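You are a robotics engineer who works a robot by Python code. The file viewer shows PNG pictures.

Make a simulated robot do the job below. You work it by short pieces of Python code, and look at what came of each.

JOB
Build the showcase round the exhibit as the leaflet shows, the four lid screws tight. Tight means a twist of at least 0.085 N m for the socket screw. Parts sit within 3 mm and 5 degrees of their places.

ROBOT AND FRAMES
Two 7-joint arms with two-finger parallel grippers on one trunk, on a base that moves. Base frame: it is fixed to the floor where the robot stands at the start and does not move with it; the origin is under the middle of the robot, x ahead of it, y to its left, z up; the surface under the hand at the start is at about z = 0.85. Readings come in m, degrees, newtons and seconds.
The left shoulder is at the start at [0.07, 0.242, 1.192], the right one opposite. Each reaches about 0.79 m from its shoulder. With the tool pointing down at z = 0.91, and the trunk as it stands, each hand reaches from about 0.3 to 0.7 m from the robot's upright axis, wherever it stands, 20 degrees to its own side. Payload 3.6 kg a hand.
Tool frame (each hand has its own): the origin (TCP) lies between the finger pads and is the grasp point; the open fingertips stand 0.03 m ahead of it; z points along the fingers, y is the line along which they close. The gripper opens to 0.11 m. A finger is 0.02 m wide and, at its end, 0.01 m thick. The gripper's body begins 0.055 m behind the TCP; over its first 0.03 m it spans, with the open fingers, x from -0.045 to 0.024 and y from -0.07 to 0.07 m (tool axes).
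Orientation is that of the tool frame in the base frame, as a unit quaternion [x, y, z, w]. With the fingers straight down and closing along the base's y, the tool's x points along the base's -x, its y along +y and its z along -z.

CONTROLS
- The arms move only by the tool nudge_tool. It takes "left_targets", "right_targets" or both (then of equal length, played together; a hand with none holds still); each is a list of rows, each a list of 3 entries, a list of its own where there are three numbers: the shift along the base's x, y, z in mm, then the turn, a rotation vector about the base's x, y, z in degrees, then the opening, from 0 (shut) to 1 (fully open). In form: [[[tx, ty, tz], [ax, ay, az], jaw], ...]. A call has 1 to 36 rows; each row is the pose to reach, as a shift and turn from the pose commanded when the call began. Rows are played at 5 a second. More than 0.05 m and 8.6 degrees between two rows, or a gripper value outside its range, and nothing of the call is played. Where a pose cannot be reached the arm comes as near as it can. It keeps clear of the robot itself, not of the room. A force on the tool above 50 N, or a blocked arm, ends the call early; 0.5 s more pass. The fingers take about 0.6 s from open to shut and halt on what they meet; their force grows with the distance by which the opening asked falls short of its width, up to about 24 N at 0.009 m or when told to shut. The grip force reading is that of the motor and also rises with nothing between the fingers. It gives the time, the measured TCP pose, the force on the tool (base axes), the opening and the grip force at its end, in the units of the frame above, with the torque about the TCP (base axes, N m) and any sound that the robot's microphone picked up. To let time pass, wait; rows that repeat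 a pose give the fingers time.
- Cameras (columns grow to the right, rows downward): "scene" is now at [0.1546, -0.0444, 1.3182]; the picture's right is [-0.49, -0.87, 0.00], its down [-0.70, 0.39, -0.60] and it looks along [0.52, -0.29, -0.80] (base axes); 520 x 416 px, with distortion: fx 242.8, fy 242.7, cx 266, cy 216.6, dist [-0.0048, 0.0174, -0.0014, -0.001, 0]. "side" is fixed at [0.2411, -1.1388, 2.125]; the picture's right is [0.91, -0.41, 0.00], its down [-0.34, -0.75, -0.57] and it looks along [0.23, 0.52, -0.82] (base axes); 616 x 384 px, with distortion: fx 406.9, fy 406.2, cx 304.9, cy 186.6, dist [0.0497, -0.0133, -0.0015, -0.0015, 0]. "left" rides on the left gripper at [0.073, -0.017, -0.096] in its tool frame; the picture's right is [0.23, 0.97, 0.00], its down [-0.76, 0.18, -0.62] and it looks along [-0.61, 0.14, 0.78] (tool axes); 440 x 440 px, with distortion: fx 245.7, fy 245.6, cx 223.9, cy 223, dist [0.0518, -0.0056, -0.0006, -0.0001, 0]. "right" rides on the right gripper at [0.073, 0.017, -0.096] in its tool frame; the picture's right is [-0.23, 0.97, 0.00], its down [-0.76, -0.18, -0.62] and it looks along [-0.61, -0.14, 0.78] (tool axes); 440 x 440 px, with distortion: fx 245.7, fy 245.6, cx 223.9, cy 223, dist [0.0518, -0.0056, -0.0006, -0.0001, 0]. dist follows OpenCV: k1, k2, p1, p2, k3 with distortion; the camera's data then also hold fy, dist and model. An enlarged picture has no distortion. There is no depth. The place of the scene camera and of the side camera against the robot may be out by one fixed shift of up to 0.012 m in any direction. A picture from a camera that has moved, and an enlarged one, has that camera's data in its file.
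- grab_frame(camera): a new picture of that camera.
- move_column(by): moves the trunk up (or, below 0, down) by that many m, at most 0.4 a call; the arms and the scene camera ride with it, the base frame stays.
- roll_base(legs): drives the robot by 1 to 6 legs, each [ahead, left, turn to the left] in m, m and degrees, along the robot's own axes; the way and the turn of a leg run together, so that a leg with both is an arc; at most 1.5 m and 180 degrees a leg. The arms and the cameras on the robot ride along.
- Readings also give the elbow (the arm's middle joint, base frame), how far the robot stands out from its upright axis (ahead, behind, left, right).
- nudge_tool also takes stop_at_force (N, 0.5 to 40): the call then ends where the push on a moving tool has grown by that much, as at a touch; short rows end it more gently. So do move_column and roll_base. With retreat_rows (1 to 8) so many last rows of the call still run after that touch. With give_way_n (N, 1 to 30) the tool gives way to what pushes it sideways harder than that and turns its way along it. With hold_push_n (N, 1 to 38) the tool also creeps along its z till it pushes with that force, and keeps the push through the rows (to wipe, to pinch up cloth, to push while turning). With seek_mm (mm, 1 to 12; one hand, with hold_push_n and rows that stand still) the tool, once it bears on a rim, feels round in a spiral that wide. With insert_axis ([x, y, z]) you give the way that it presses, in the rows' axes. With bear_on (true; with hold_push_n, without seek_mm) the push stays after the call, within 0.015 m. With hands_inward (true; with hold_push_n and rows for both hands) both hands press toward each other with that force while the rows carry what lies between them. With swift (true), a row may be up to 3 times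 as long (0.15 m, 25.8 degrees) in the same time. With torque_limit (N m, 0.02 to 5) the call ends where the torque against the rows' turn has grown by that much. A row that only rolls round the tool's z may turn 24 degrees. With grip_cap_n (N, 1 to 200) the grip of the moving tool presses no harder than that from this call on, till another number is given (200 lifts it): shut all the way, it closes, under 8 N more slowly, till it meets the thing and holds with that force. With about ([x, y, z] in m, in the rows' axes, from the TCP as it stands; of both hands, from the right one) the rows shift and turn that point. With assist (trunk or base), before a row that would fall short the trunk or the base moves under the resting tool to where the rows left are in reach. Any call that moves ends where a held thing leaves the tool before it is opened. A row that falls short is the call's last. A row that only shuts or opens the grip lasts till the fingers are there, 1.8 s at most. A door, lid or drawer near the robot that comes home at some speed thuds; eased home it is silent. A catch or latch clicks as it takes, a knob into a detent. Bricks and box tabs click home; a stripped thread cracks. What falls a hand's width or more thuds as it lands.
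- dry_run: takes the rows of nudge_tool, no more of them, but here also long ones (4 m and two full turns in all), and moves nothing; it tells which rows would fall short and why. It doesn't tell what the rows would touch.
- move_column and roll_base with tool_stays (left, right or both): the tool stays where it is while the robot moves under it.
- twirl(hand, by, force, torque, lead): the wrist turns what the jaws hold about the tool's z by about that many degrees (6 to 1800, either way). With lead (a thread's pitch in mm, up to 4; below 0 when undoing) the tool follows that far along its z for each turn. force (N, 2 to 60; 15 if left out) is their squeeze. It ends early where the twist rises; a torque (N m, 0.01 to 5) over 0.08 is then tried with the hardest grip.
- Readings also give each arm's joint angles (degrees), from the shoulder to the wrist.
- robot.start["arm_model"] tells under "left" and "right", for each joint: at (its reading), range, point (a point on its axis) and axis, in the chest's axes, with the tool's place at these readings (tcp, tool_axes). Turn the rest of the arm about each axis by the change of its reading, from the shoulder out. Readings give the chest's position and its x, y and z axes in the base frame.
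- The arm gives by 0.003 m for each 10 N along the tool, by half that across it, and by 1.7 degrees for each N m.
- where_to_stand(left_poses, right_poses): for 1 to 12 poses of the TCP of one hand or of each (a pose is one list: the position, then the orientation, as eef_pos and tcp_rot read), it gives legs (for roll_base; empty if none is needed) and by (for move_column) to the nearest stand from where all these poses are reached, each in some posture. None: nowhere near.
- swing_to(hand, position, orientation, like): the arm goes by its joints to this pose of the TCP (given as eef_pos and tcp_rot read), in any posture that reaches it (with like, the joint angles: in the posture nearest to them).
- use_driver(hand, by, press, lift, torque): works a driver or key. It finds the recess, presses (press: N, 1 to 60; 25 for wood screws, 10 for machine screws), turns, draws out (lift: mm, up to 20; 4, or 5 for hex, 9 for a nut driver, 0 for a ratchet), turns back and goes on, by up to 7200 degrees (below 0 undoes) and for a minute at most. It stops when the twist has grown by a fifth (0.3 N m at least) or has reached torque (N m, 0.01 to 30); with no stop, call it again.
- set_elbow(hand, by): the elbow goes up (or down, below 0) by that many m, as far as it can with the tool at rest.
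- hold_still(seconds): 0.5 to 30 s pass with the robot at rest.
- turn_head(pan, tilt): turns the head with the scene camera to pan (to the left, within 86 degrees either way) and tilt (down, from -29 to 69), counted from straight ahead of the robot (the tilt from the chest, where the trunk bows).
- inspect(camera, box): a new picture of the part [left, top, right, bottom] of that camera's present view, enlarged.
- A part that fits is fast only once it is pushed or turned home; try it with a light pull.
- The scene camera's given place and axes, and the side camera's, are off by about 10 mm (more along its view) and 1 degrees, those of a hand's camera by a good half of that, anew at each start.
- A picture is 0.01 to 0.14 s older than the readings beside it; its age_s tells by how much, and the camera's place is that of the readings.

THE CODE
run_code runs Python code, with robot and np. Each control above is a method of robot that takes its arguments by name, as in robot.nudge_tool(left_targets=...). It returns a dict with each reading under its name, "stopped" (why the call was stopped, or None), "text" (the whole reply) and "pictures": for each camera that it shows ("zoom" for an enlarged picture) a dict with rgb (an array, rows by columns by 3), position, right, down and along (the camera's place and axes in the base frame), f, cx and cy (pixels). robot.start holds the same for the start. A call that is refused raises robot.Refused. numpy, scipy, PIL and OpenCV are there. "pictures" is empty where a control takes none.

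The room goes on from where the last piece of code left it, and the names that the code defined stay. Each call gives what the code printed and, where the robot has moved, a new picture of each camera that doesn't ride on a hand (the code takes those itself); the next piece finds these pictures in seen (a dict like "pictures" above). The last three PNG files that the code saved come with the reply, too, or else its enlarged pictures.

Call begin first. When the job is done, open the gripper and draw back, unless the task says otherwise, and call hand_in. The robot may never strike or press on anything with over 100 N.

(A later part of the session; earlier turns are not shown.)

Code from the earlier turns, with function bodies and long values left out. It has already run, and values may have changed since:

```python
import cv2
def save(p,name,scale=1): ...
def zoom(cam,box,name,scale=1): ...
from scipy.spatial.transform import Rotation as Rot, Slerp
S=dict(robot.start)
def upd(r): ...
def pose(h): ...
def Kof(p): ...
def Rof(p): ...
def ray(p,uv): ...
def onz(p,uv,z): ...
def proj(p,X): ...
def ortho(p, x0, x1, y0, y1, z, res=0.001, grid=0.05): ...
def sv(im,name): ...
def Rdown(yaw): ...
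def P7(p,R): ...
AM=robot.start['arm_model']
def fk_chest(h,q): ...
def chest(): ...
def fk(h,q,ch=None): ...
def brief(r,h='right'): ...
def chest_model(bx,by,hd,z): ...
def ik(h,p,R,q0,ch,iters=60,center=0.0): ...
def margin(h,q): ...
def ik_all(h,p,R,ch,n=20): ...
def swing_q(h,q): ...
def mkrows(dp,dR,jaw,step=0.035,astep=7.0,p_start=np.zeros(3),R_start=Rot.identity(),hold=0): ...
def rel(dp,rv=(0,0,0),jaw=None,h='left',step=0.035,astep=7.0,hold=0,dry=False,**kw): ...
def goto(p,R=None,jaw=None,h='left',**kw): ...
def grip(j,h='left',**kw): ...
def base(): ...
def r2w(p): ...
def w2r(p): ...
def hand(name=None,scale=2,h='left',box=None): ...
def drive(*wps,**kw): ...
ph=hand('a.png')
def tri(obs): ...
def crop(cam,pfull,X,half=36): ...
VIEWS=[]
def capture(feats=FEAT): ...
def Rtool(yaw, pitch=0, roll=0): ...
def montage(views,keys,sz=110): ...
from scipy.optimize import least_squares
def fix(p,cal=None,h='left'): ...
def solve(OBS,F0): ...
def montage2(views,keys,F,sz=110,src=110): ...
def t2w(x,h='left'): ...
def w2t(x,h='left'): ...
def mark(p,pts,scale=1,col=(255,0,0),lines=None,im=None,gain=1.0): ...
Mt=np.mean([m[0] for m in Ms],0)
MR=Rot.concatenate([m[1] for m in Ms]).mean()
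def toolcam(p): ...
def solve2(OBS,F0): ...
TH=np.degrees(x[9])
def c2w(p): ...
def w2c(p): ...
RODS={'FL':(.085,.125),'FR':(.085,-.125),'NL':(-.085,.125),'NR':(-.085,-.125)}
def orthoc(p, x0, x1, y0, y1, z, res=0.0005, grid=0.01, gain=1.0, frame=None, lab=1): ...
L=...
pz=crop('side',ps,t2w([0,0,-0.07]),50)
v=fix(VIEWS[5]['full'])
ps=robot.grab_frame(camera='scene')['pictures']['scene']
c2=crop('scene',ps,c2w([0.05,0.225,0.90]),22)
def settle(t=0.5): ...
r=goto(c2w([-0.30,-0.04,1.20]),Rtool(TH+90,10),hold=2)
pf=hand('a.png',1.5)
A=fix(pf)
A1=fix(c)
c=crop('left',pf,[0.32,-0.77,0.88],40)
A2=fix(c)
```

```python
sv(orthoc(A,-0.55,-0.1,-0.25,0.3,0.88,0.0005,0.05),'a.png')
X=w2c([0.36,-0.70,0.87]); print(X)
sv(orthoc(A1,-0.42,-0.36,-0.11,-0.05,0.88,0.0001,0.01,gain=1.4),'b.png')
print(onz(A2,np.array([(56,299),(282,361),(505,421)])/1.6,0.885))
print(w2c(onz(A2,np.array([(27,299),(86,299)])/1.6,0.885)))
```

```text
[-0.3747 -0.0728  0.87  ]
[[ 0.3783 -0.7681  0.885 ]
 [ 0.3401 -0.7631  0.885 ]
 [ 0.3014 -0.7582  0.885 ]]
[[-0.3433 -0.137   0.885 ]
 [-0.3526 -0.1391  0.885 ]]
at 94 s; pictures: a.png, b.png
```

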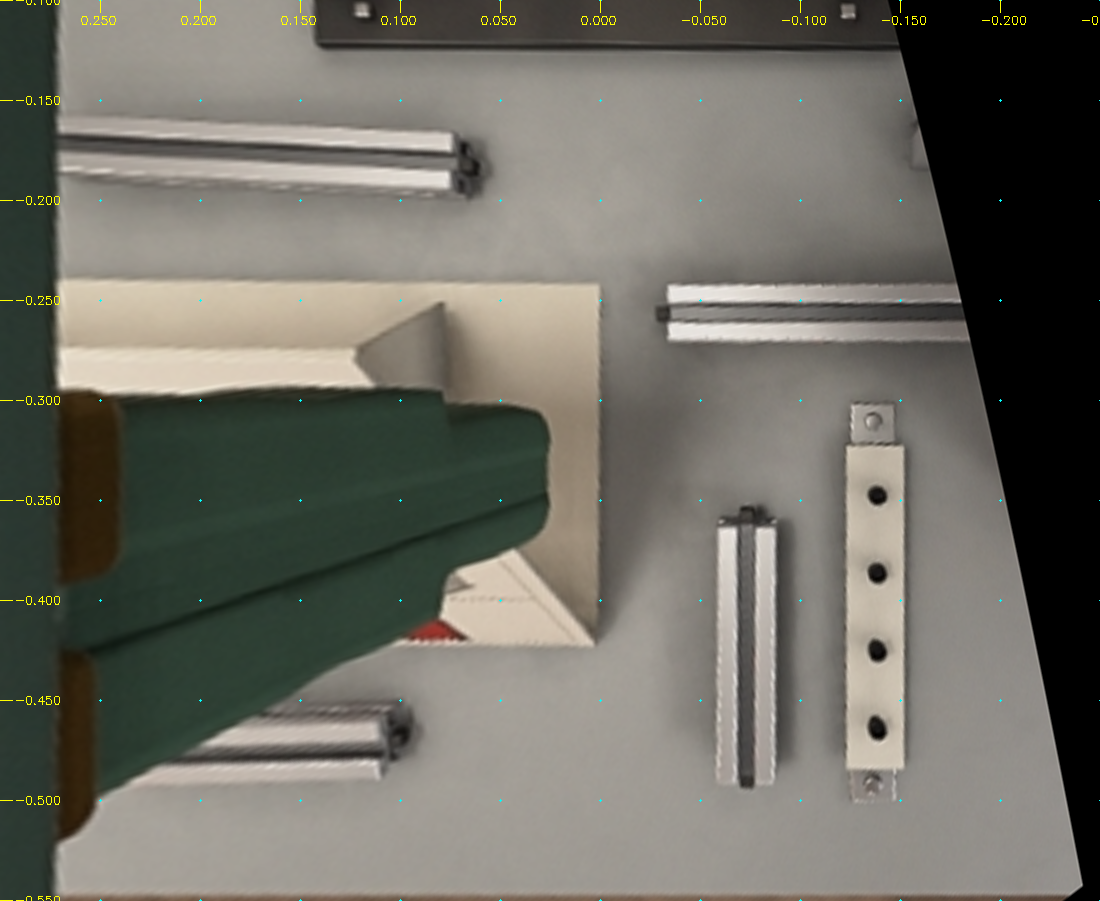

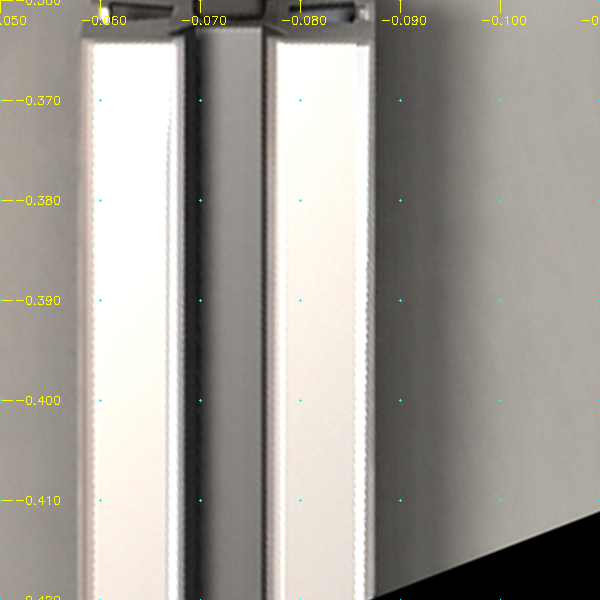

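```python
def cw2(x,y): return tuple(c2w([x,y,0])[:2])
def basec(): return np.r_[w2c([*base()[:2],0])[:2],base()[2]-TH]
def st(r=None):
    p,R=pose('left'); e=(Rdown(TH).inv()*R)
    x=R.apply([1,0,0]); z=Rot.from_euler('z',-TH,degrees=True).apply(R.apply([0,0,1])); y=R.apply([0,1,0])
    yaw=(np.degrees(np.arctan2(y[1],y[0]))-90-TH)%360
    print('tcp(case)',w2c(p),'yaw %.1f'%yaw,'zaxis',z.round(3),'F',S['left_wrist_force'],'T',S['left_torque'],'open',S['left_opening'],'g',S['left_grasp_force'],'q',np.round(S['left_joint angles']).astype(int).tolist(),'elb',w2c(S['left_elbow']).round(2))
    if r is not None:
        known=('clock','left_','right_','trunk travel','robot x','stands out','chest ','head pan','left joints allow','right joints allow')
        ex=[l for l in r['text'].split('\n') if not l.startswith(known)]
        if r.get('stopped') or ex: print('   >>',r.get('stopped'),ex)
st(goto(r2w([0.24,0.58,1.30]),Rdown(base()[2]+90)))
drive(cw2(-0.6,-0.68),(TH-90,),cw2(-0.80,-0.62),cw2(-0.97,-0.35),cw2(-0.97,0.0),cw2(-0.85,0.35))
print(basec()); upd(robot.turn_head(pan=60,tilt=40))
zoom('side',[60,60,300,260],'a.png',1.5)
```

```text
tcp(case) [-0.1119 -0.0434  1.2994] yaw 92.0 zaxis [-0.003 -0.    -1.   ] F [-0.5, 0.0, 0.1] T [-0.01, 0.03, -0.02] open 0.0001 g 19.2 q [20, 133, -42, 105, -75, 79, -128] elb [-0.36 -0.14  1.58]
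base [-0.0673, -0.228, -96.7] out [0.302, 0.285, 0.638, 0.403] tcp [0.4779, -0.5395, 1.2989] None []
[ -0.8584   0.3411 -89.4069]
at 111 s; pictures: scene, side, a.png
```

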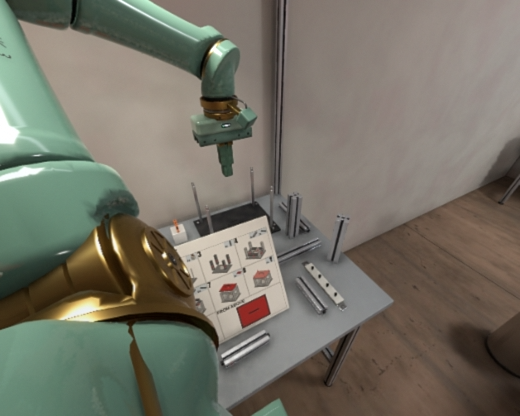

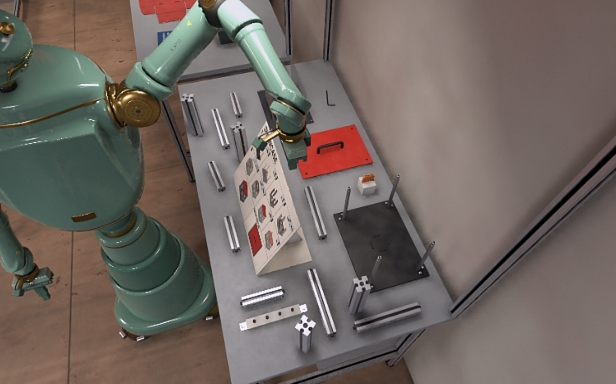

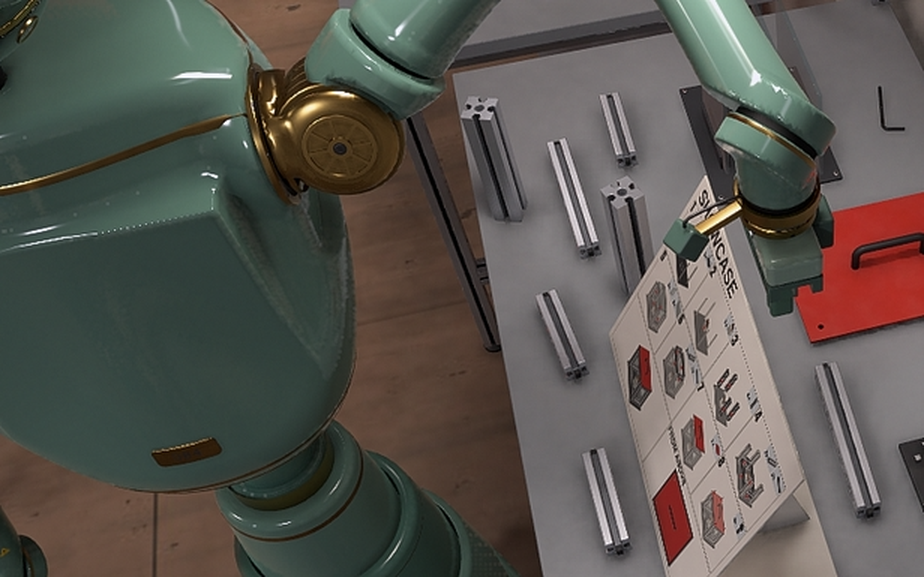

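```python
pz=robot.inspect(camera='side',box=[60,60,300,260])['pictures']['zoom']
b=basec()
def onplane(p,uv,n,X0):
    o,v=ray(p,uv); t=((np.array(X0)-o)@n)/(v@n); return o+v*t[:,None]
ny=c2w([0,1,0])-c2w([0,0,0])
X=onplane(pz,np.array([(355,330),(352,380),(330,420),(362,470),(345,220),(415,490),(217,490),(233,540)])/1.5,ny,c2w([b[0],b[1],0]))
print((w2c(X)-[b[0],b[1],0]).round(3))
print('edge',w2c(onz(pz,np.array([(500,350),(538,560)])/1.5,0.85)))
print('side cam check, NR tip / plate corner', w2c(onz(seen['side'],(379,257),1.0607)), w2c(onz(seen['side'],(428,276),0.858)))
```

```text
[[ 0.16   0.     1.094]
 [ 0.13   0.     1.01 ]
 [ 0.084  0.     0.945]
 [ 0.084  0.     0.825]
 [ 0.203  0.     1.259]
 [ 0.128  0.     0.749]
 [-0.078  0.     0.859]
 [-0.107  0.     0.739]]
edge [[-0.579   0.4572  0.85  ]
 [-0.5795  0.1412  0.85  ]]
side cam check, NR tip / plate corner [-0.0952 -0.1171  1.0607] [ 0.0966 -0.1478  0.858 ]
at 111 s; pictures: 215_zoom.png
```

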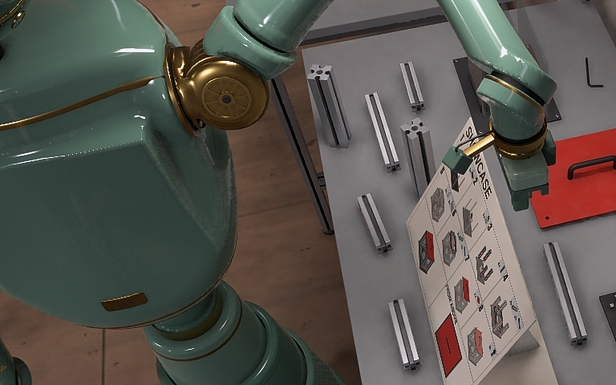

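```python
def segd(a,b,P):
    ab=b-a; t=np.clip(((P-a)@ab)/(ab@ab),0,1); return np.linalg.norm(P-(a+t[:,None]*ab),axis=1).min()
OBST={k:np.array([[x,y,z] for z in np.linspace(0.86,1.061,8)]) for k,(x,y) in RODS.items()}
OBST['leaflet']=np.array([[x,y,z] for (x,z) in [(-0.295,1.10),(-0.325,1.04),(-0.36,0.98),(-0.39,0.91)] for y in np.linspace(0,0.44,23)])
OBST['framepost']=np.array([[0.11,-0.29,z] for z in np.linspace(0.85,1.9,30)])
def clear(q=None,ch=None,pr=True):
    p,R,pts,_=fk('left',S['left_joint angles'] if q is None else q,ch); P=w2c(pts); tcp=w2c(p-R[:,2]*0.11)
    segs={'upper':(P[1],P[3],0.06),'fore':(P[3],P[5],0.048),'wrist':(P[5],tcp,0.045)}
    out=[]
    for n,(a,b,r) in segs.items():
        d={k:segd(a,b,v)-r for k,v in OBST.items()}; d['wall']=0.168-max(a[0],b[0])-r
        k=min(d,key=d.get); out.append('%s:%s %.3f'%(n,k,d[k]))
    if pr: print('   clearance',out)
def column(z,**kw):
    r=upd(robot.move_column(by=float(z-S['chest position'][2]),**kw)); print('chest',S['chest position'],r.get('stopped')); return r
drive((TH-70,),cw2(-0.74,0.2)); 
st(goto(c2w([-0.1,0.2,1.28]),Rtool(TH,0),jaw=0.75))
column(1.32,tool_stays='left'); drive(cw2(-0.722,0.2)); print(basec())
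st(goto(c2w([-0.02,0.225,1.05]),Rtool(TH,-10),hold=2)); clear()
pf=hand('a.png',1.5); c=fix(crop('left',pf,c2w([0.05,0.225,0.89]),55)); save(c,'b.png',1.6)
```

```text
base [0.0384, -0.3844, -77.4] out [0.303, 0.296, 0.638, 0.403] tcp [0.6508, -0.4962, 1.2985] None []
tcp(case) [-0.1007  0.1998  1.2798] yaw 0.2 zaxis [-0.002 -0.    -1.   ] F [-0.5, 0.8, -0.3] T [-0.02, -0.02, 0.01] open 0.0831 g 0.1 q [25, 132, -50, 105, -77, 77, -151] elb [-0.29  0.39  1.57]
chest [0.0371, -0.4024, 1.3195] None
base [0.0461, -0.3886, -77.7] out [0.275, 0.301, 0.659, 0.403] tcp [0.6778, -0.4654, 1.281] None []
[ -0.7256   0.1962 -70.4069]
tcp(case) [-0.021   0.2243  1.0504] yaw 359.9 zaxis [ 0.17  -0.001 -0.985] F [-0.7, 0.4, 0.4] T [-0.03, -0.01, 0.0] open 0.0831 g 0.1 q [30, 114, -70, 97, -92, 51, -137] elb [-0.22  0.38  1.42]
   clearance ['upper:leaflet 0.211', 'fore:NL 0.156', 'wrist:NL 0.101']
at 121 s; pictures: scene, side, a.png, b.png
```

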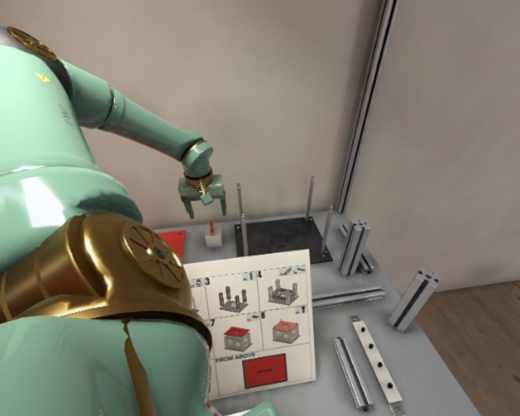

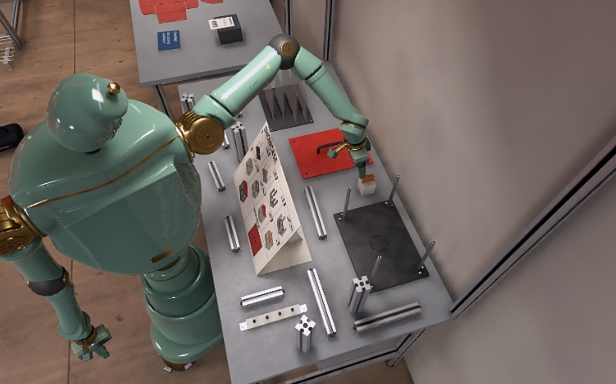

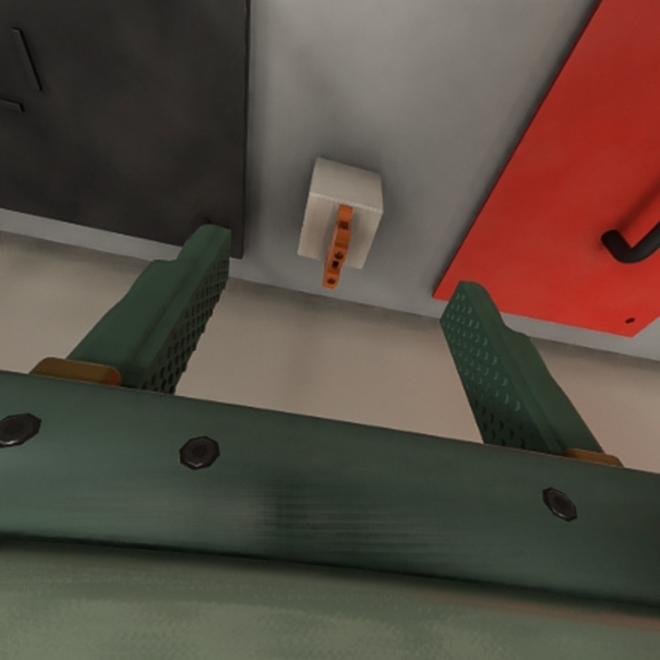

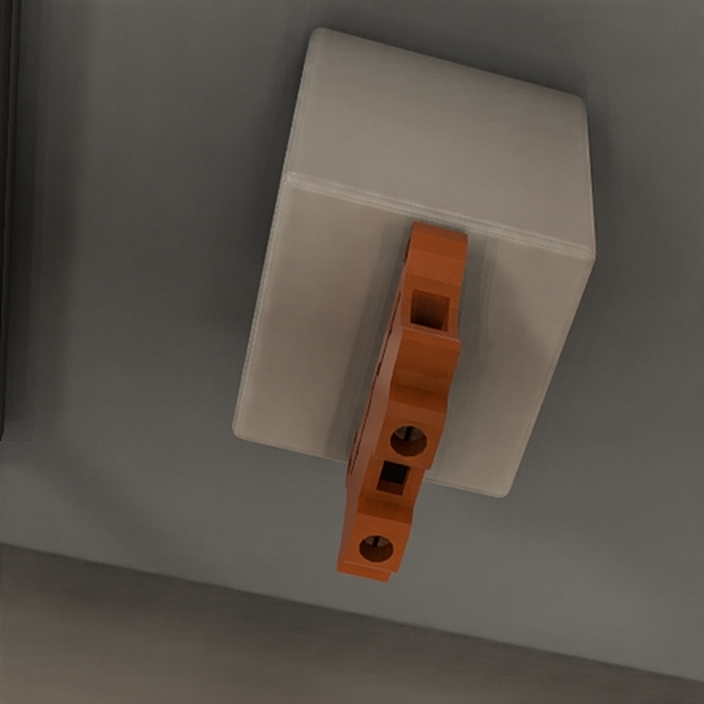

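```python
def px(uv,s): return (np.array(uv,float)+0.5)/s-0.5
uv=px([(285,176),(598,253),(507,500),(230,436),(313,25),(585,96)],1.6)
def exm(x):
    cx,cy,a,w,h=x; L=np.array([[-1,-1,1],[-1,1,1],[1,1,1],[1,-1,1],[-1,-1,0],[-1,1,0]])*[w/2,w/2,h]
    return c2w(Rot.from_euler('z',a,degrees=True).apply(L)+[cx,cy,0.85])
s=least_squares(lambda x:(proj(c,exm(x))-uv).ravel(),[0.05,0.225,0,0.05,0.05]); print(s.x,s.fun.round(1)); EX=s.x
print(robot.dry_run(left_targets=[[[float(v) for v in (c2w([EX[0],EX[1],0.905])-pose('left')[0])*1000],[float(v) for v in np.degrees((Rtool(TH+EX[2],-18)*pose('left')[1].inv()).as_rotvec())],0.75]])['text'])
```

```text
[ 0.0418  0.2286 -1.071   0.0494  0.0536] [-0.9 -0.9 -0.8  0.2 -0.6 -0.2  1.1  0.9  0.6 -0.4  0.8  0.5]
every row is in reach
at 121 s; pictures: scene, side
```

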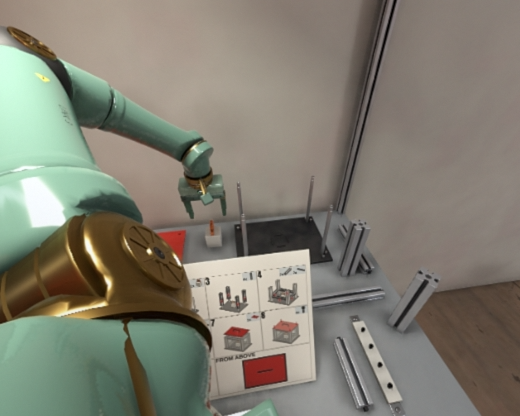

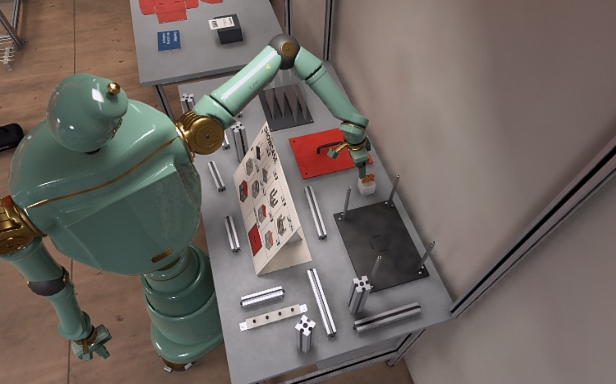

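```python
Rg=Rtool(TH+EX[2],-15); pg=c2w([EX[0]-0.004,EX[1],0.909])
st(goto(pg+[0,0,0.07],Rg,hold=1)); clear()
st(goto(pg,Rg,step=0.02,hold=2,stop_at_force=6)); clear()
pf=fix(hand()); sv(mark(pf,exm(EX),1.5),'a.png')
```

```text
tcp(case) [0.0358 0.2262 0.9787] yaw 358.8 zaxis [ 0.262 -0.008 -0.965] F [-0.4, 1.0, 0.5] T [-0.01, -0.08, -0.02] open 0.0831 g 0.2 q [28, 100, -73, 80, -94, 42, -138] elb [-0.2   0.35  1.35]
   clearance ['upper:leaflet 0.178', 'fore:NL 0.112', 'wrist:FL 0.086']
tcp(case) [0.0388 0.23   0.9075] yaw 358.8 zaxis [ 0.262 -0.008 -0.965] F [0.2, -0.2, -0.5] T [-0.03, 0.0, 0.02] open 0.0831 g 0.1 q [25, 90, -75, 69, -91, 36, -138] elb [-0.19  0.33  1.3 ]
   clearance ['upper:leaflet 0.145', 'fore:NL 0.085', 'wrist:FL 0.085']
at 126 s; pictures: scene, side, a.png
```

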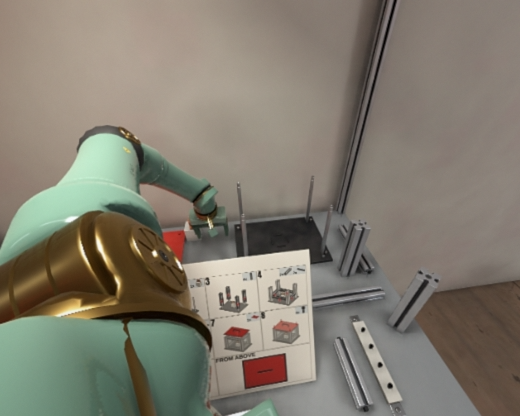

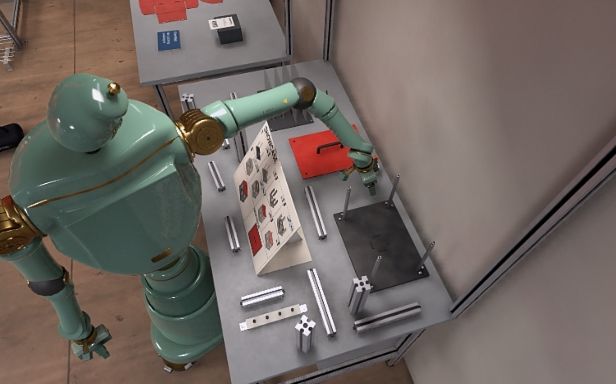

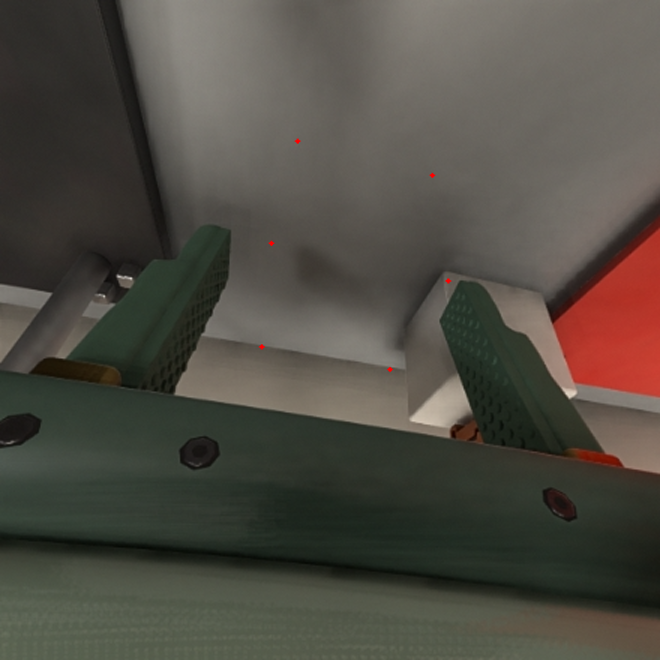

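```python
ps=robot.grab_frame(camera='scene')['pictures']['scene']
save(crop('scene',ps,c2w([0.07,0.26,0.90]),35),'b.png',1.4)
print(S['text'])
st(rel([0,0,0.10],hold=1,stop_at_force=6))
st(goto(c2w([0.0,0.26,1.06]),Rtool(TH,-10),hold=2))
pf=hand('a.png',1.5)
ps=robot.grab_frame(camera='side')['pictures']['side']
save(crop('side',ps,c2w([0.07,0.26,0.90]),45),'c.png',1.2)
```

```text
clock: 125.9
left_eef_pos: [0.8086, -0.4521, 0.9075]
left_tcp_rot: [0.073, 0.989, -0.011, 0.132]
left_wrist_force: [0.2, -0.2, -0.5]
left_mean force: [0.32, 0.15, 0.0]
left_torque: [-0.03, 0.0, 0.02]
left_opening: 0.0831
left_grasp_force: 0.1
left_joint angles: [25.4, 90.3, -75.3, 69.0, -91.0, 35.5, -138.3]
left_elbow: [0.5972, -0.3208, 1.2967]
right_eef_pos: [-0.2744, -0.5378, 0.5468]
right_tcp_rot: [0.793, -0.589, 0.117, 0.101]
right_wrist_force: [0.2, 0.4, -0.4]
right_mean force: [0.04, 0.0, -0.03]
right_torque: [-0.05, -0.01, -0.03]
right_opening: 0.0
right_grasp_force: 18.8
right_joint angles: [-7.4, 5.3, 28.0, 20.7, 103.9, -20.1, 58.3]
right_elbow: [-0.2344, -0.4525, 1.0144]
left joints allow a turn about the tool's z of: [30.0, -310.0]
trunk travel left (down, up): [-0.433, 0.33]
robot x, y, heading: [0.0461, -0.3886, -77.7]
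stands out: [0.286, 0.301, 0.767, 0.402]
chest position: [0.0484, -0.4042, 1.3203]
chest axes: [[0.2141, -0.9753, -0.0544], [0.9768, 0.2144, -0.0001], [0.0118, -0.0531, 0.9985]]
head pan, tilt: [60.1, 39.9]
tcp(case) [0.0391 0.2307 1.0096] yaw 358.8 zaxis [ 0.257 -0.006 -0.967] F [0.1, 0.3, 0.1] T [0.03, -0.02, -0.01] open 0.0831 g 0.1 q [27, 104, -70, 81, -91, 45, -142] elb [-0.2   0.36  1.37]
tcp(case) [0.0014 0.2617 1.0587] yaw 0.3 zaxis [ 0.177  0.006 -0.984] F [-0.8, 1.4, -0.7] T [0.02, -0.02, 0.04] open 0.0831 g 0.2 q [31, 116, -74, 92, -84, 49, -147] elb [-0.23  0.39  1.42]
at 132 s; pictures: scene, side, b.png, a.png, c.png
```

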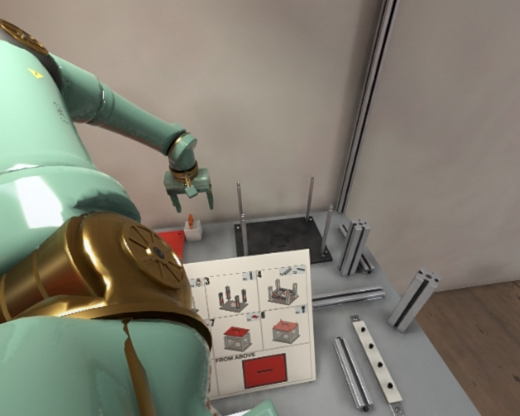

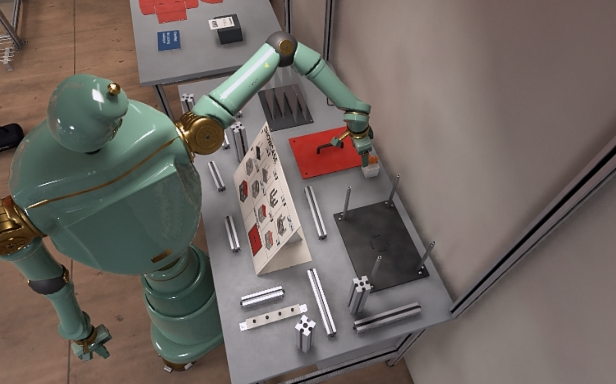

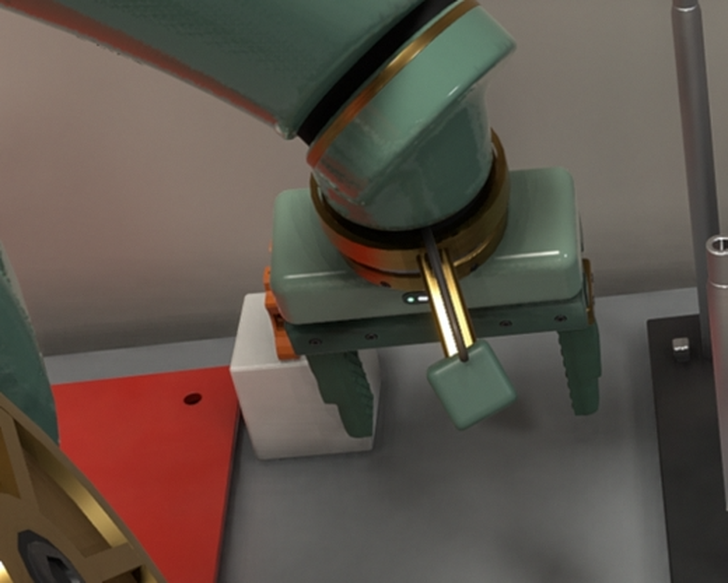

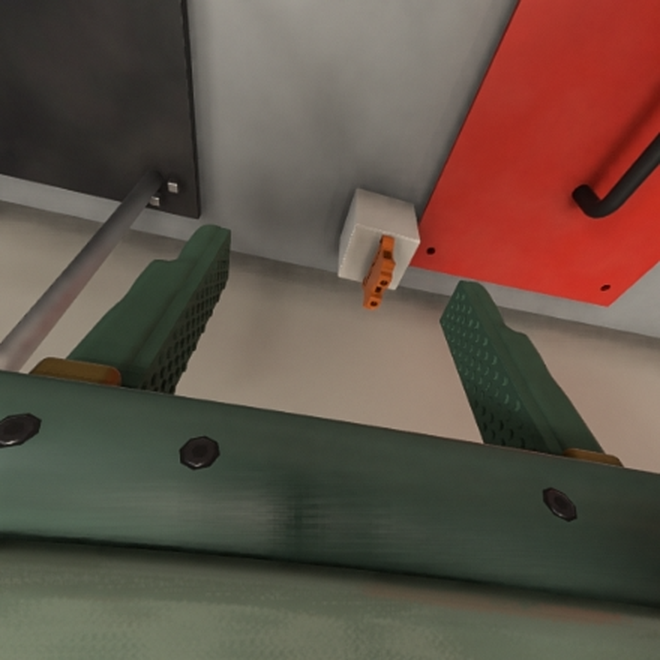

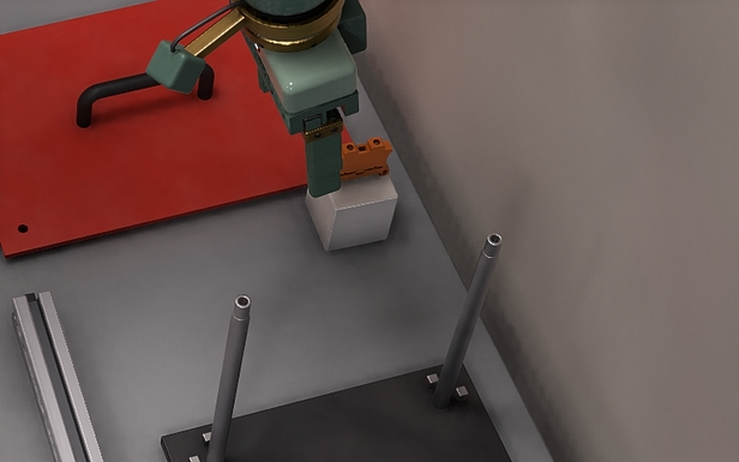

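```python
c=fix(crop('left',pf,c2w([0.098,0.285,0.89]),50)); save(c,'b.png',1.6)
```

```text
at 132 s; pictures: b.png
```

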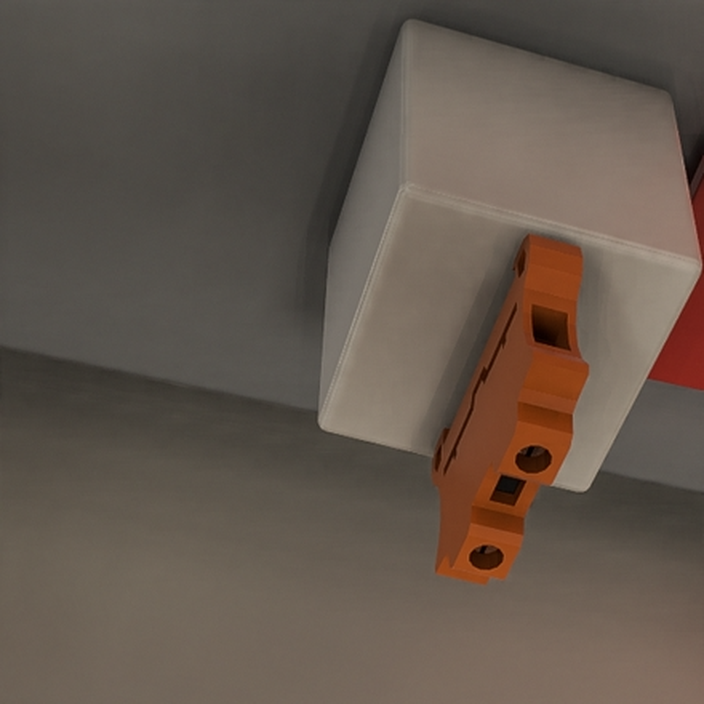

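```python
uv=px([(402,187),(705,266),(585,495),(316,429),(405,16),(670,92)],1.6)
s=least_squares(lambda x:(proj(c,exm(x))-uv).ravel(),[0.09,0.28,0,0.05,0.05]); print(s.x,s.fun.round(1)); EX=s.x
Rg=Rtool(TH+EX[2],-25); pg=c2w([EX[0]-0.007,EX[1],0.907])
print(goto(pg,Rg,dry=True)['text'])
st(goto(pg+[0,0,0.08],Rg,hold=1)); clear()
pf=fix(hand()); im1=mark(pf,exm(EX),1.5)
st(goto(pg,Rg,step=0.02,hold=2,stop_at_force=6)); clear()
pf=fix(hand()); sv(np.hstack([im1,mark(pf,exm(EX),1.5)]),'a.png')
```

```text
[ 0.0845  0.3015 -2.3276  0.0493  0.0534] [-0.  -0.4 -0.9  0.5 -0.1 -0.4  0.2  0.5 -0.1 -0.   1.  -0.2]
every row is in reach
tcp(case) [0.0762 0.3007 0.9857] yaw 357.6 zaxis [ 0.419 -0.019 -0.908] F [0.0, -0.5, 0.1] T [0.01, 0.0, 0.0] open 0.0831 g 0.0 q [32, 104, -87, 75, -83, 24, -142] elb [-0.2   0.37  1.36]
   clearance ['upper:leaflet 0.184', 'fore:wall 0.124', 'wrist:wall 0.094']
tcp(case) [0.0799 0.3014 0.9085] yaw 357.6 zaxis [ 0.419 -0.019 -0.908] F [-0.6, 0.4, -0.5] T [0.0, 0.04, -0.03] open 0.0831 g 0.0 q [31, 91, -94, 62, -71, 16, -148] elb [-0.19  0.34  1.3 ]
   clearance ['upper:leaflet 0.145', 'fore:wall 0.121', 'wrist:wall 0.091']
at 137 s; pictures: scene, side, a.png
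```

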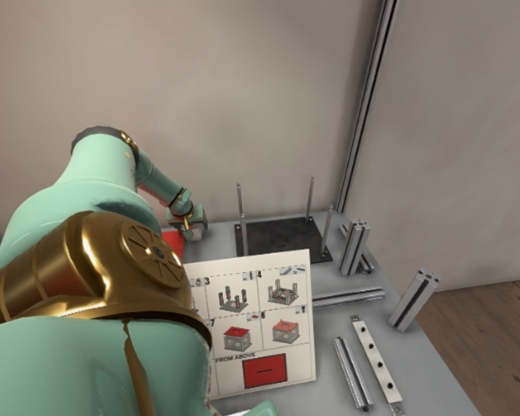

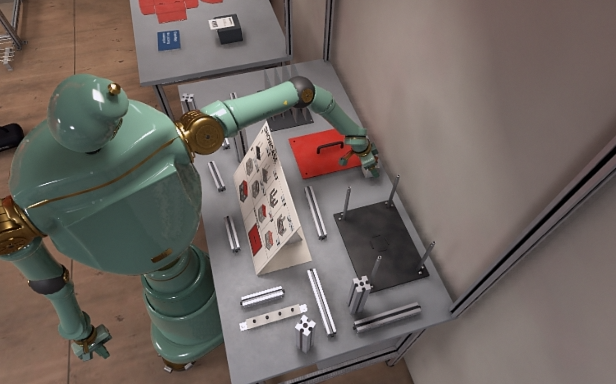

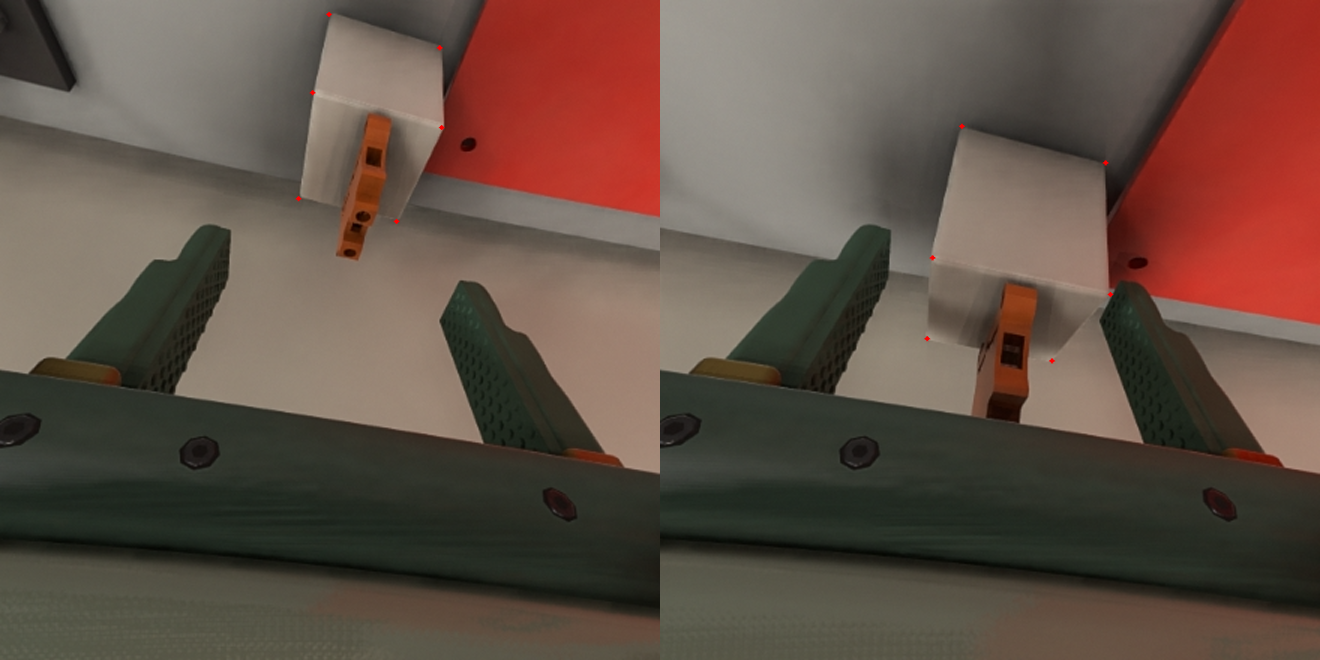

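```python
st(grip(0.0)); settle(); pf=hand()
p0,R0=pose('left'); print('mount',R0.inv().apply(pf['position']-p0),(MR.inv()*R0.inv()*Rot.from_matrix(Rof(pf))).as_rotvec()*57.3)
HELD=(w2t(c2w([EX[0],EX[1],0.85])), R0.inv()*Rot.from_euler('z',TH+EX[2],degrees=True)); print(HELD[0])
im1=mark(fix(pf),exm(EX),1.5); EXt=w2t(exm(EX))
st(rel([0,0,0.03],step=0.01))
st(goto(c2w([0.02,0.26,1.17]),hold=1)); settle(); pf=hand()
p0,R0=pose('left'); print('mount',R0.inv().apply(pf['position']-p0),(MR.inv()*R0.inv()*Rot.from_matrix(Rof(pf))).as_rotvec()*57.3)
sv(np.hstack([im1,mark(fix(pf),t2w(EXt),1.5)]),'a.png'); print(S['left_mean force'])
```

```text
tcp(case) [0.0798 0.3018 0.9099] yaw 357.5 zaxis [ 0.423 -0.021 -0.906] F [0.7, -0.2, 3.8] T [0.05, 0.07, 0.01] open 0.0497 g 24.2 q [31, 91, -94, 62, -72, 16, -147] elb [-0.19  0.34  1.3 ]
mount [ 0.0729 -0.0163 -0.0937] [-0.0856  0.0846  0.1574]
[0.0211 0.     0.0562]
tcp(case) [0.0804 0.3015 0.9384] yaw 357.5 zaxis [ 0.423 -0.021 -0.906] F [-0.8, -1.0, -0.7] T [0.01, 0.0, -0.04] open 0.0497 g 23.9 q [31, 96, -91, 67, -78, 19, -143] elb [-0.19  0.35  1.32]
tcp(case) [0.0201 0.2586 1.1674] yaw 357.5 zaxis [ 0.425 -0.021 -0.905] F [1.2, 0.0, -1.1] T [-0.01, 0.02, 0.03] open 0.0497 g 24.0 q [32, 130, -68, 101, -92, 45, -139] elb [-0.27  0.4   1.48]
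mount [ 0.0737 -0.0184 -0.0957] [-0.0522  0.0143  0.0252]
[-0.02, -0.01, -1.52]
at 143 s; pictures: scene, side, a.png
```

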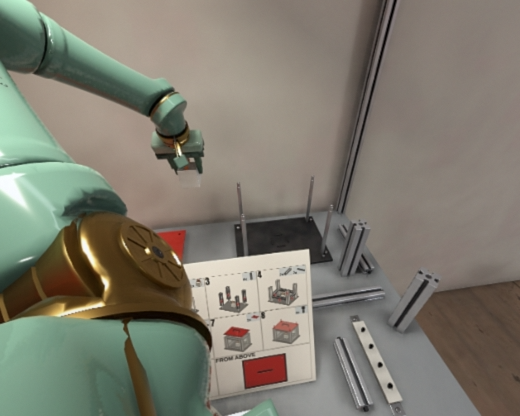

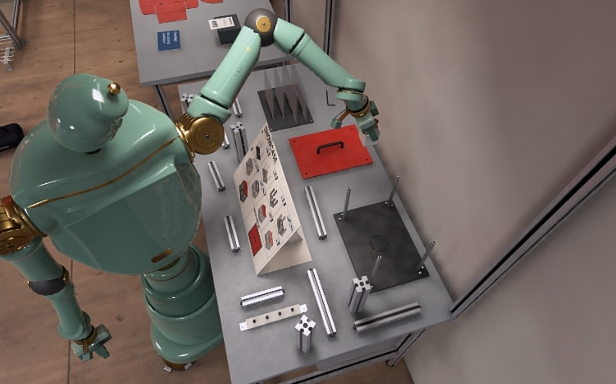

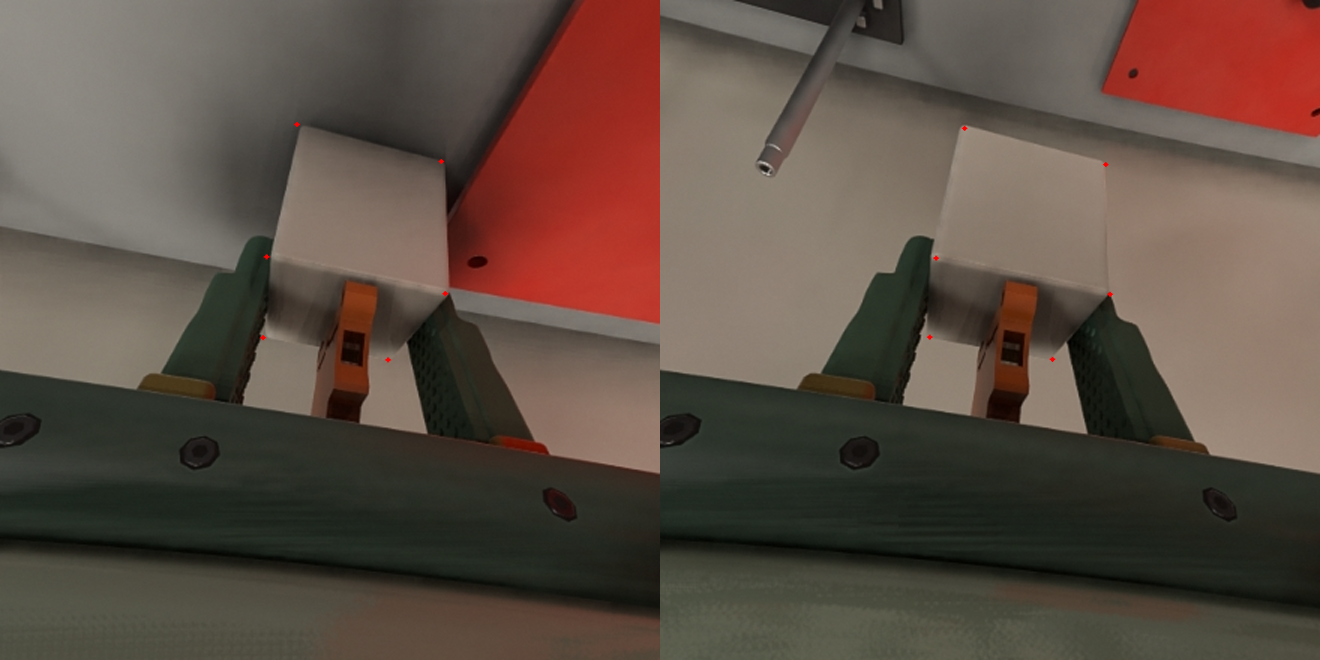

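```python
def sync():
    p=robot.grab_frame(camera='left')['pictures']['left']
    R=Rot.from_matrix(Rof(p))*MR.inv(); t=np.array(p['position'])-R.apply(Mt)
    S['left_eef_pos']=t.tolist(); S['left_tcp_rot']=R.as_quat().tolist(); return p
def go(p,R=None,fine=0,**kw):
    sync(); r=goto(p,R,**kw); 
    for i in range(fine):
        if r.get('stopped'): break
        settle(); sync(); p0,R0=pose('left'); e=np.linalg.norm(p0-p); a=np.degrees((R*R0.inv()).magnitude()) if R is not None else 0
        if e<0.0004 and a<0.15: break
        r=goto(p,R,hold=1)
    sync(); return r
def Rz(a): return Rot.from_euler('z',a,degrees=True)
def toolfor(p_obj,R_obj):
    R=R_obj*HELD[1].inv(); return np.array(p_obj)-R.apply(HELD[0]),R
st(go(c2w([0.0,0.2,1.19]),Rtool(TH+45,-25)))
drive(cw2(-0.722,0.045)); print(basec())
p,R=toolfor(c2w([0,0,1.11]),Rz(TH+90)); st(go(p,R,fine=1)); clear()
p,R=toolfor(c2w([0,0,0.86]),Rz(TH+90)); print(goto(p,R,dry=True)['text'])
pf=sync(); cb=fix(crop('left',pf,t2w([0.01,0,0.03]),75)); sv(mark(cb,t2w(EXt),1.6),'a.png')
```

```text
tcp(case) [0.0002 0.2029 1.192 ] yaw 44.6 zaxis [ 0.296  0.301 -0.907] F [0.3, -0.3, -1.8] T [-0.02, -0.02, 0.02] open 0.0497 g 23.7 q [5, 130, -41, 96, -95, 72, -94] elb [-0.24  0.32  1.5 ]
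base [0.027, -0.5355, -77.4] out [0.335, 0.327, 0.72, 0.402] tcp [0.7495, -0.6279, 1.1926] None []
[ -0.7259   0.0481 -70.1069]
tcp(case) [ 0.0005 -0.0041  1.1708] yaw 90.1 zaxis [ 0.01   0.427 -0.904] F [-0.3, 0.3, -1.4] T [-0.01, 0.0, 0.01] open 0.0497 g 24.4 q [-24, 126, -19, 74, -84, 94, -68] elb [-0.21  0.08  1.47]
   clearance ['upper:leaflet 0.222', 'fore:wall 0.122', 'wrist:wall 0.124']
left hand would fall short: row 1 (row 1: joint 1 at its end (1 is at the shoulder); short by 0.058 m and 0.0 degrees; another posture of the arm reaches the last pose; with assist the robot looks for a place from which the rows are in reach)
at 150 s; pictures: scene, side, a.png
```

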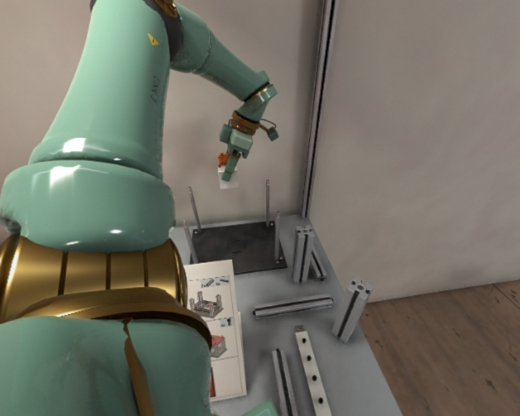

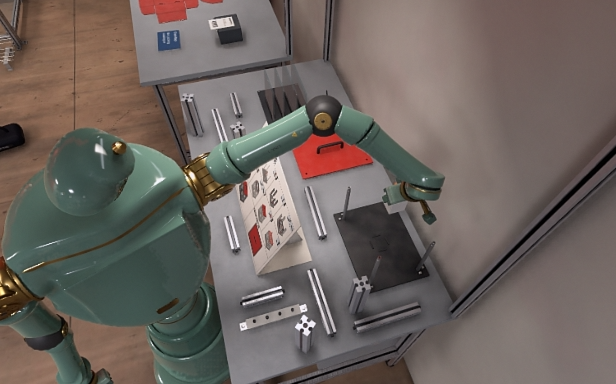

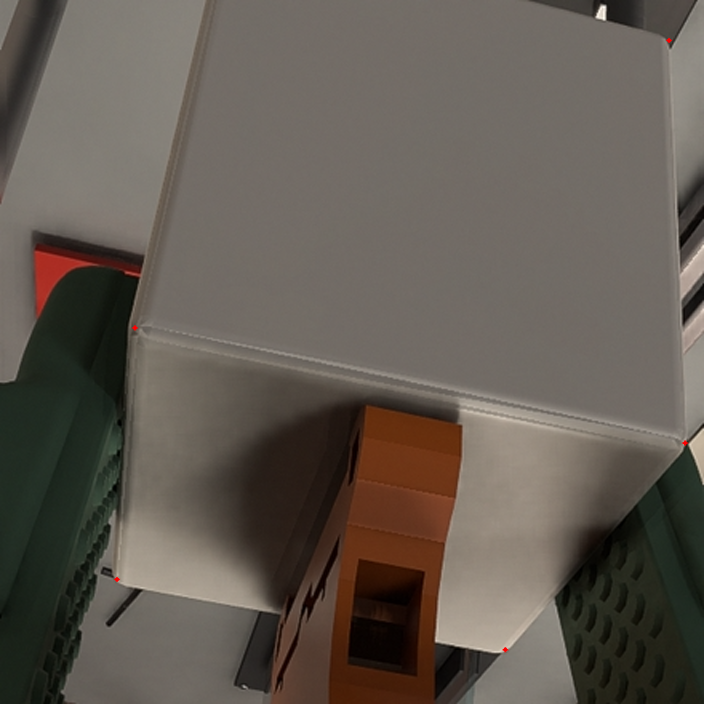

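```python
def family(p,R,q0=None,ch=None,j3s=(-110,-90,-70,-50,-30,-10,10)):
    ch=ch or chest(); q0=np.array(S['left_joint angles'] if q0 is None else q0,float); out={}
    lim=np.array(AM['left']['range'])
    for j3 in j3s:
        def f(x):
            q=np.r_[x[:2],j3,x[2:]]; pp,RR,_,_=fk('left',q,ch)
            return np.r_[pp-p,0.3*cv2.Rodrigues(RR@R.as_matrix().T)[0].ravel()]
        s=least_squares(f,np.r_[q0[:2],q0[3:]])
        q=np.r_[s.x[:2],j3,s.x[2:]]
        if s.cost<1e-7: out[j3]=q; print('  ',q.round(0),'m %.0f'%margin('left',q),w2c(fk('left',q,ch)[2][3]).round(2))
    return out
for z in (1.11,0.86):
    p,R=toolfor(c2w([0,0,z]),Rz(TH+90)); print(z); fam=family(p,R)
```

```text
1.11
   [-101.  162. -110.   74.   42.  125. -156.] m -35 [-0.27 -0.13  1.26]
   [ -83.  165.  -90.   74.   32.   99. -137.] m -18 [-0.28 -0.15  1.34]
   [ -65.  162.  -70.   74.   12.   80. -117.] m -15 [-0.28 -0.12  1.42]
   [-47. 152. -50.  74. -21.  73. -93.] m -5 [-0.26 -0.06  1.47]
   [-31. 137. -30.  74. -62.  82. -73.] m 10 [-0.22  0.03  1.48]
   [ -19.  117.  -10.   74. -103.  106.  -70.] m 30 [-0.19  0.11  1.44]
   [ -19.  103.   10.   74. -134.  128.  -79.] m 30 [-0.18  0.14  1.38]
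0.86
   [  70.   70. -110.   54. -112.   86.  -59.] m 37 [-0.18  0.07  1.26]
   [  58.   71.  -90.   54. -122.   92.  -61.] m 42 [-0.18  0.08  1.24]
   [  46.   70.  -70.   54. -133.   98.  -64.] m 31 [-0.18  0.09  1.23]
   [  35.   67.  -50.   54. -145.  104.  -69.] m 19 [-0.19  0.1   1.21]
   [-90. 144. -30.  54.  -1.  57. -84.] m -24 [-0.22 -0.07  1.28]
   [-85. 134. -10.  54. -35.  58. -68.] m -19 [-0.2  -0.03  1.3 ]
   [-85. 124.  10.  54. -63.  65. -60.] m -19 [-0.18  0.01  1.3 ]
at 150 s; pictures: none, as the robot has not moved
```

```python
st(go(c2w([-0.06,0.05,1.27]),Rtool(TH+20,-25)))
st(go(r2w([0.24,0.58,1.30]),Rtool(TH+20,-25)))
def to_end(x=-0.30,y=-0.63,hd=0):
    b=basec(); w=[cw2(-0.9,b[1])]
    if b[1]>0.1: w.append(cw2(-0.92,0.0))
    w+=[cw2(-0.95,-0.35),cw2(-0.80,-0.63),cw2(-0.6,-0.69)]
    drive(*w); drive((TH+hd,)); drive((TH+hd,),cw2(x,y)); print(basec())
def to_front(x=-0.76,y=0.2,hd=-70):
    drive(cw2(-0.6,-0.69),(TH+hd,)); drive(cw2(-0.80,-0.63),cw2(-0.95,-0.35),cw2(-0.92,0.0),cw2(-0.88,y)); drive((TH+hd,),cw2(x,y)); print(basec())
to_end(); upd(robot.turn_head(pan=55,tilt=42)); sync(); st()
```

```text
tcp(case) [-0.0596  0.0508  1.2704] yaw 20.0 zaxis [ 0.397  0.146 -0.906] F [0.4, -0.5, -0.2] T [0.0, 0.04, 0.0] open 0.0497 g 24.0 q [32, 137, -44, 114, -104, 82, -115] elb [-0.3   0.25  1.52]
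tcp(case) [-0.0979  0.0192  1.3012] yaw 20.1 zaxis [ 0.395  0.145 -0.907] F [-0.2, -0.4, -0.5] T [-0.02, 0.01, -0.05] open 0.0497 g 23.9 q [34, 136, -33, 118, -107, 95, -114] elb [-0.29  0.25  1.51]
base [0.0579, -1.2825, -77.5] out [0.294, 0.326, 0.603, 0.402] tcp [0.6716, -1.3874, 1.3002] None []
base [0.0551, -1.2855, -6.1] out [0.293, 0.304, 0.602, 0.402] tcp [0.3484, -0.7322, 1.2998] None []
base [0.3664, -1.2625, -7.1] out [0.294, 0.321, 0.602, 0.402] tcp [0.6714, -0.7162, 1.2994] None []
[-0.2969 -0.6299  0.1931]
tcp(case) [-0.0623 -0.0481  1.301 ] yaw 90.5 zaxis [-0.004  0.422 -0.906] F [-0.6, -0.8, -1.8] T [0.01, 0.02, 0.0] open 0.0497 g 23.7 q [34, 136, -33, 118, -107, 95, -114] elb [-0.35 -0.16  1.51]
at 171 s; pictures: scene, side
```

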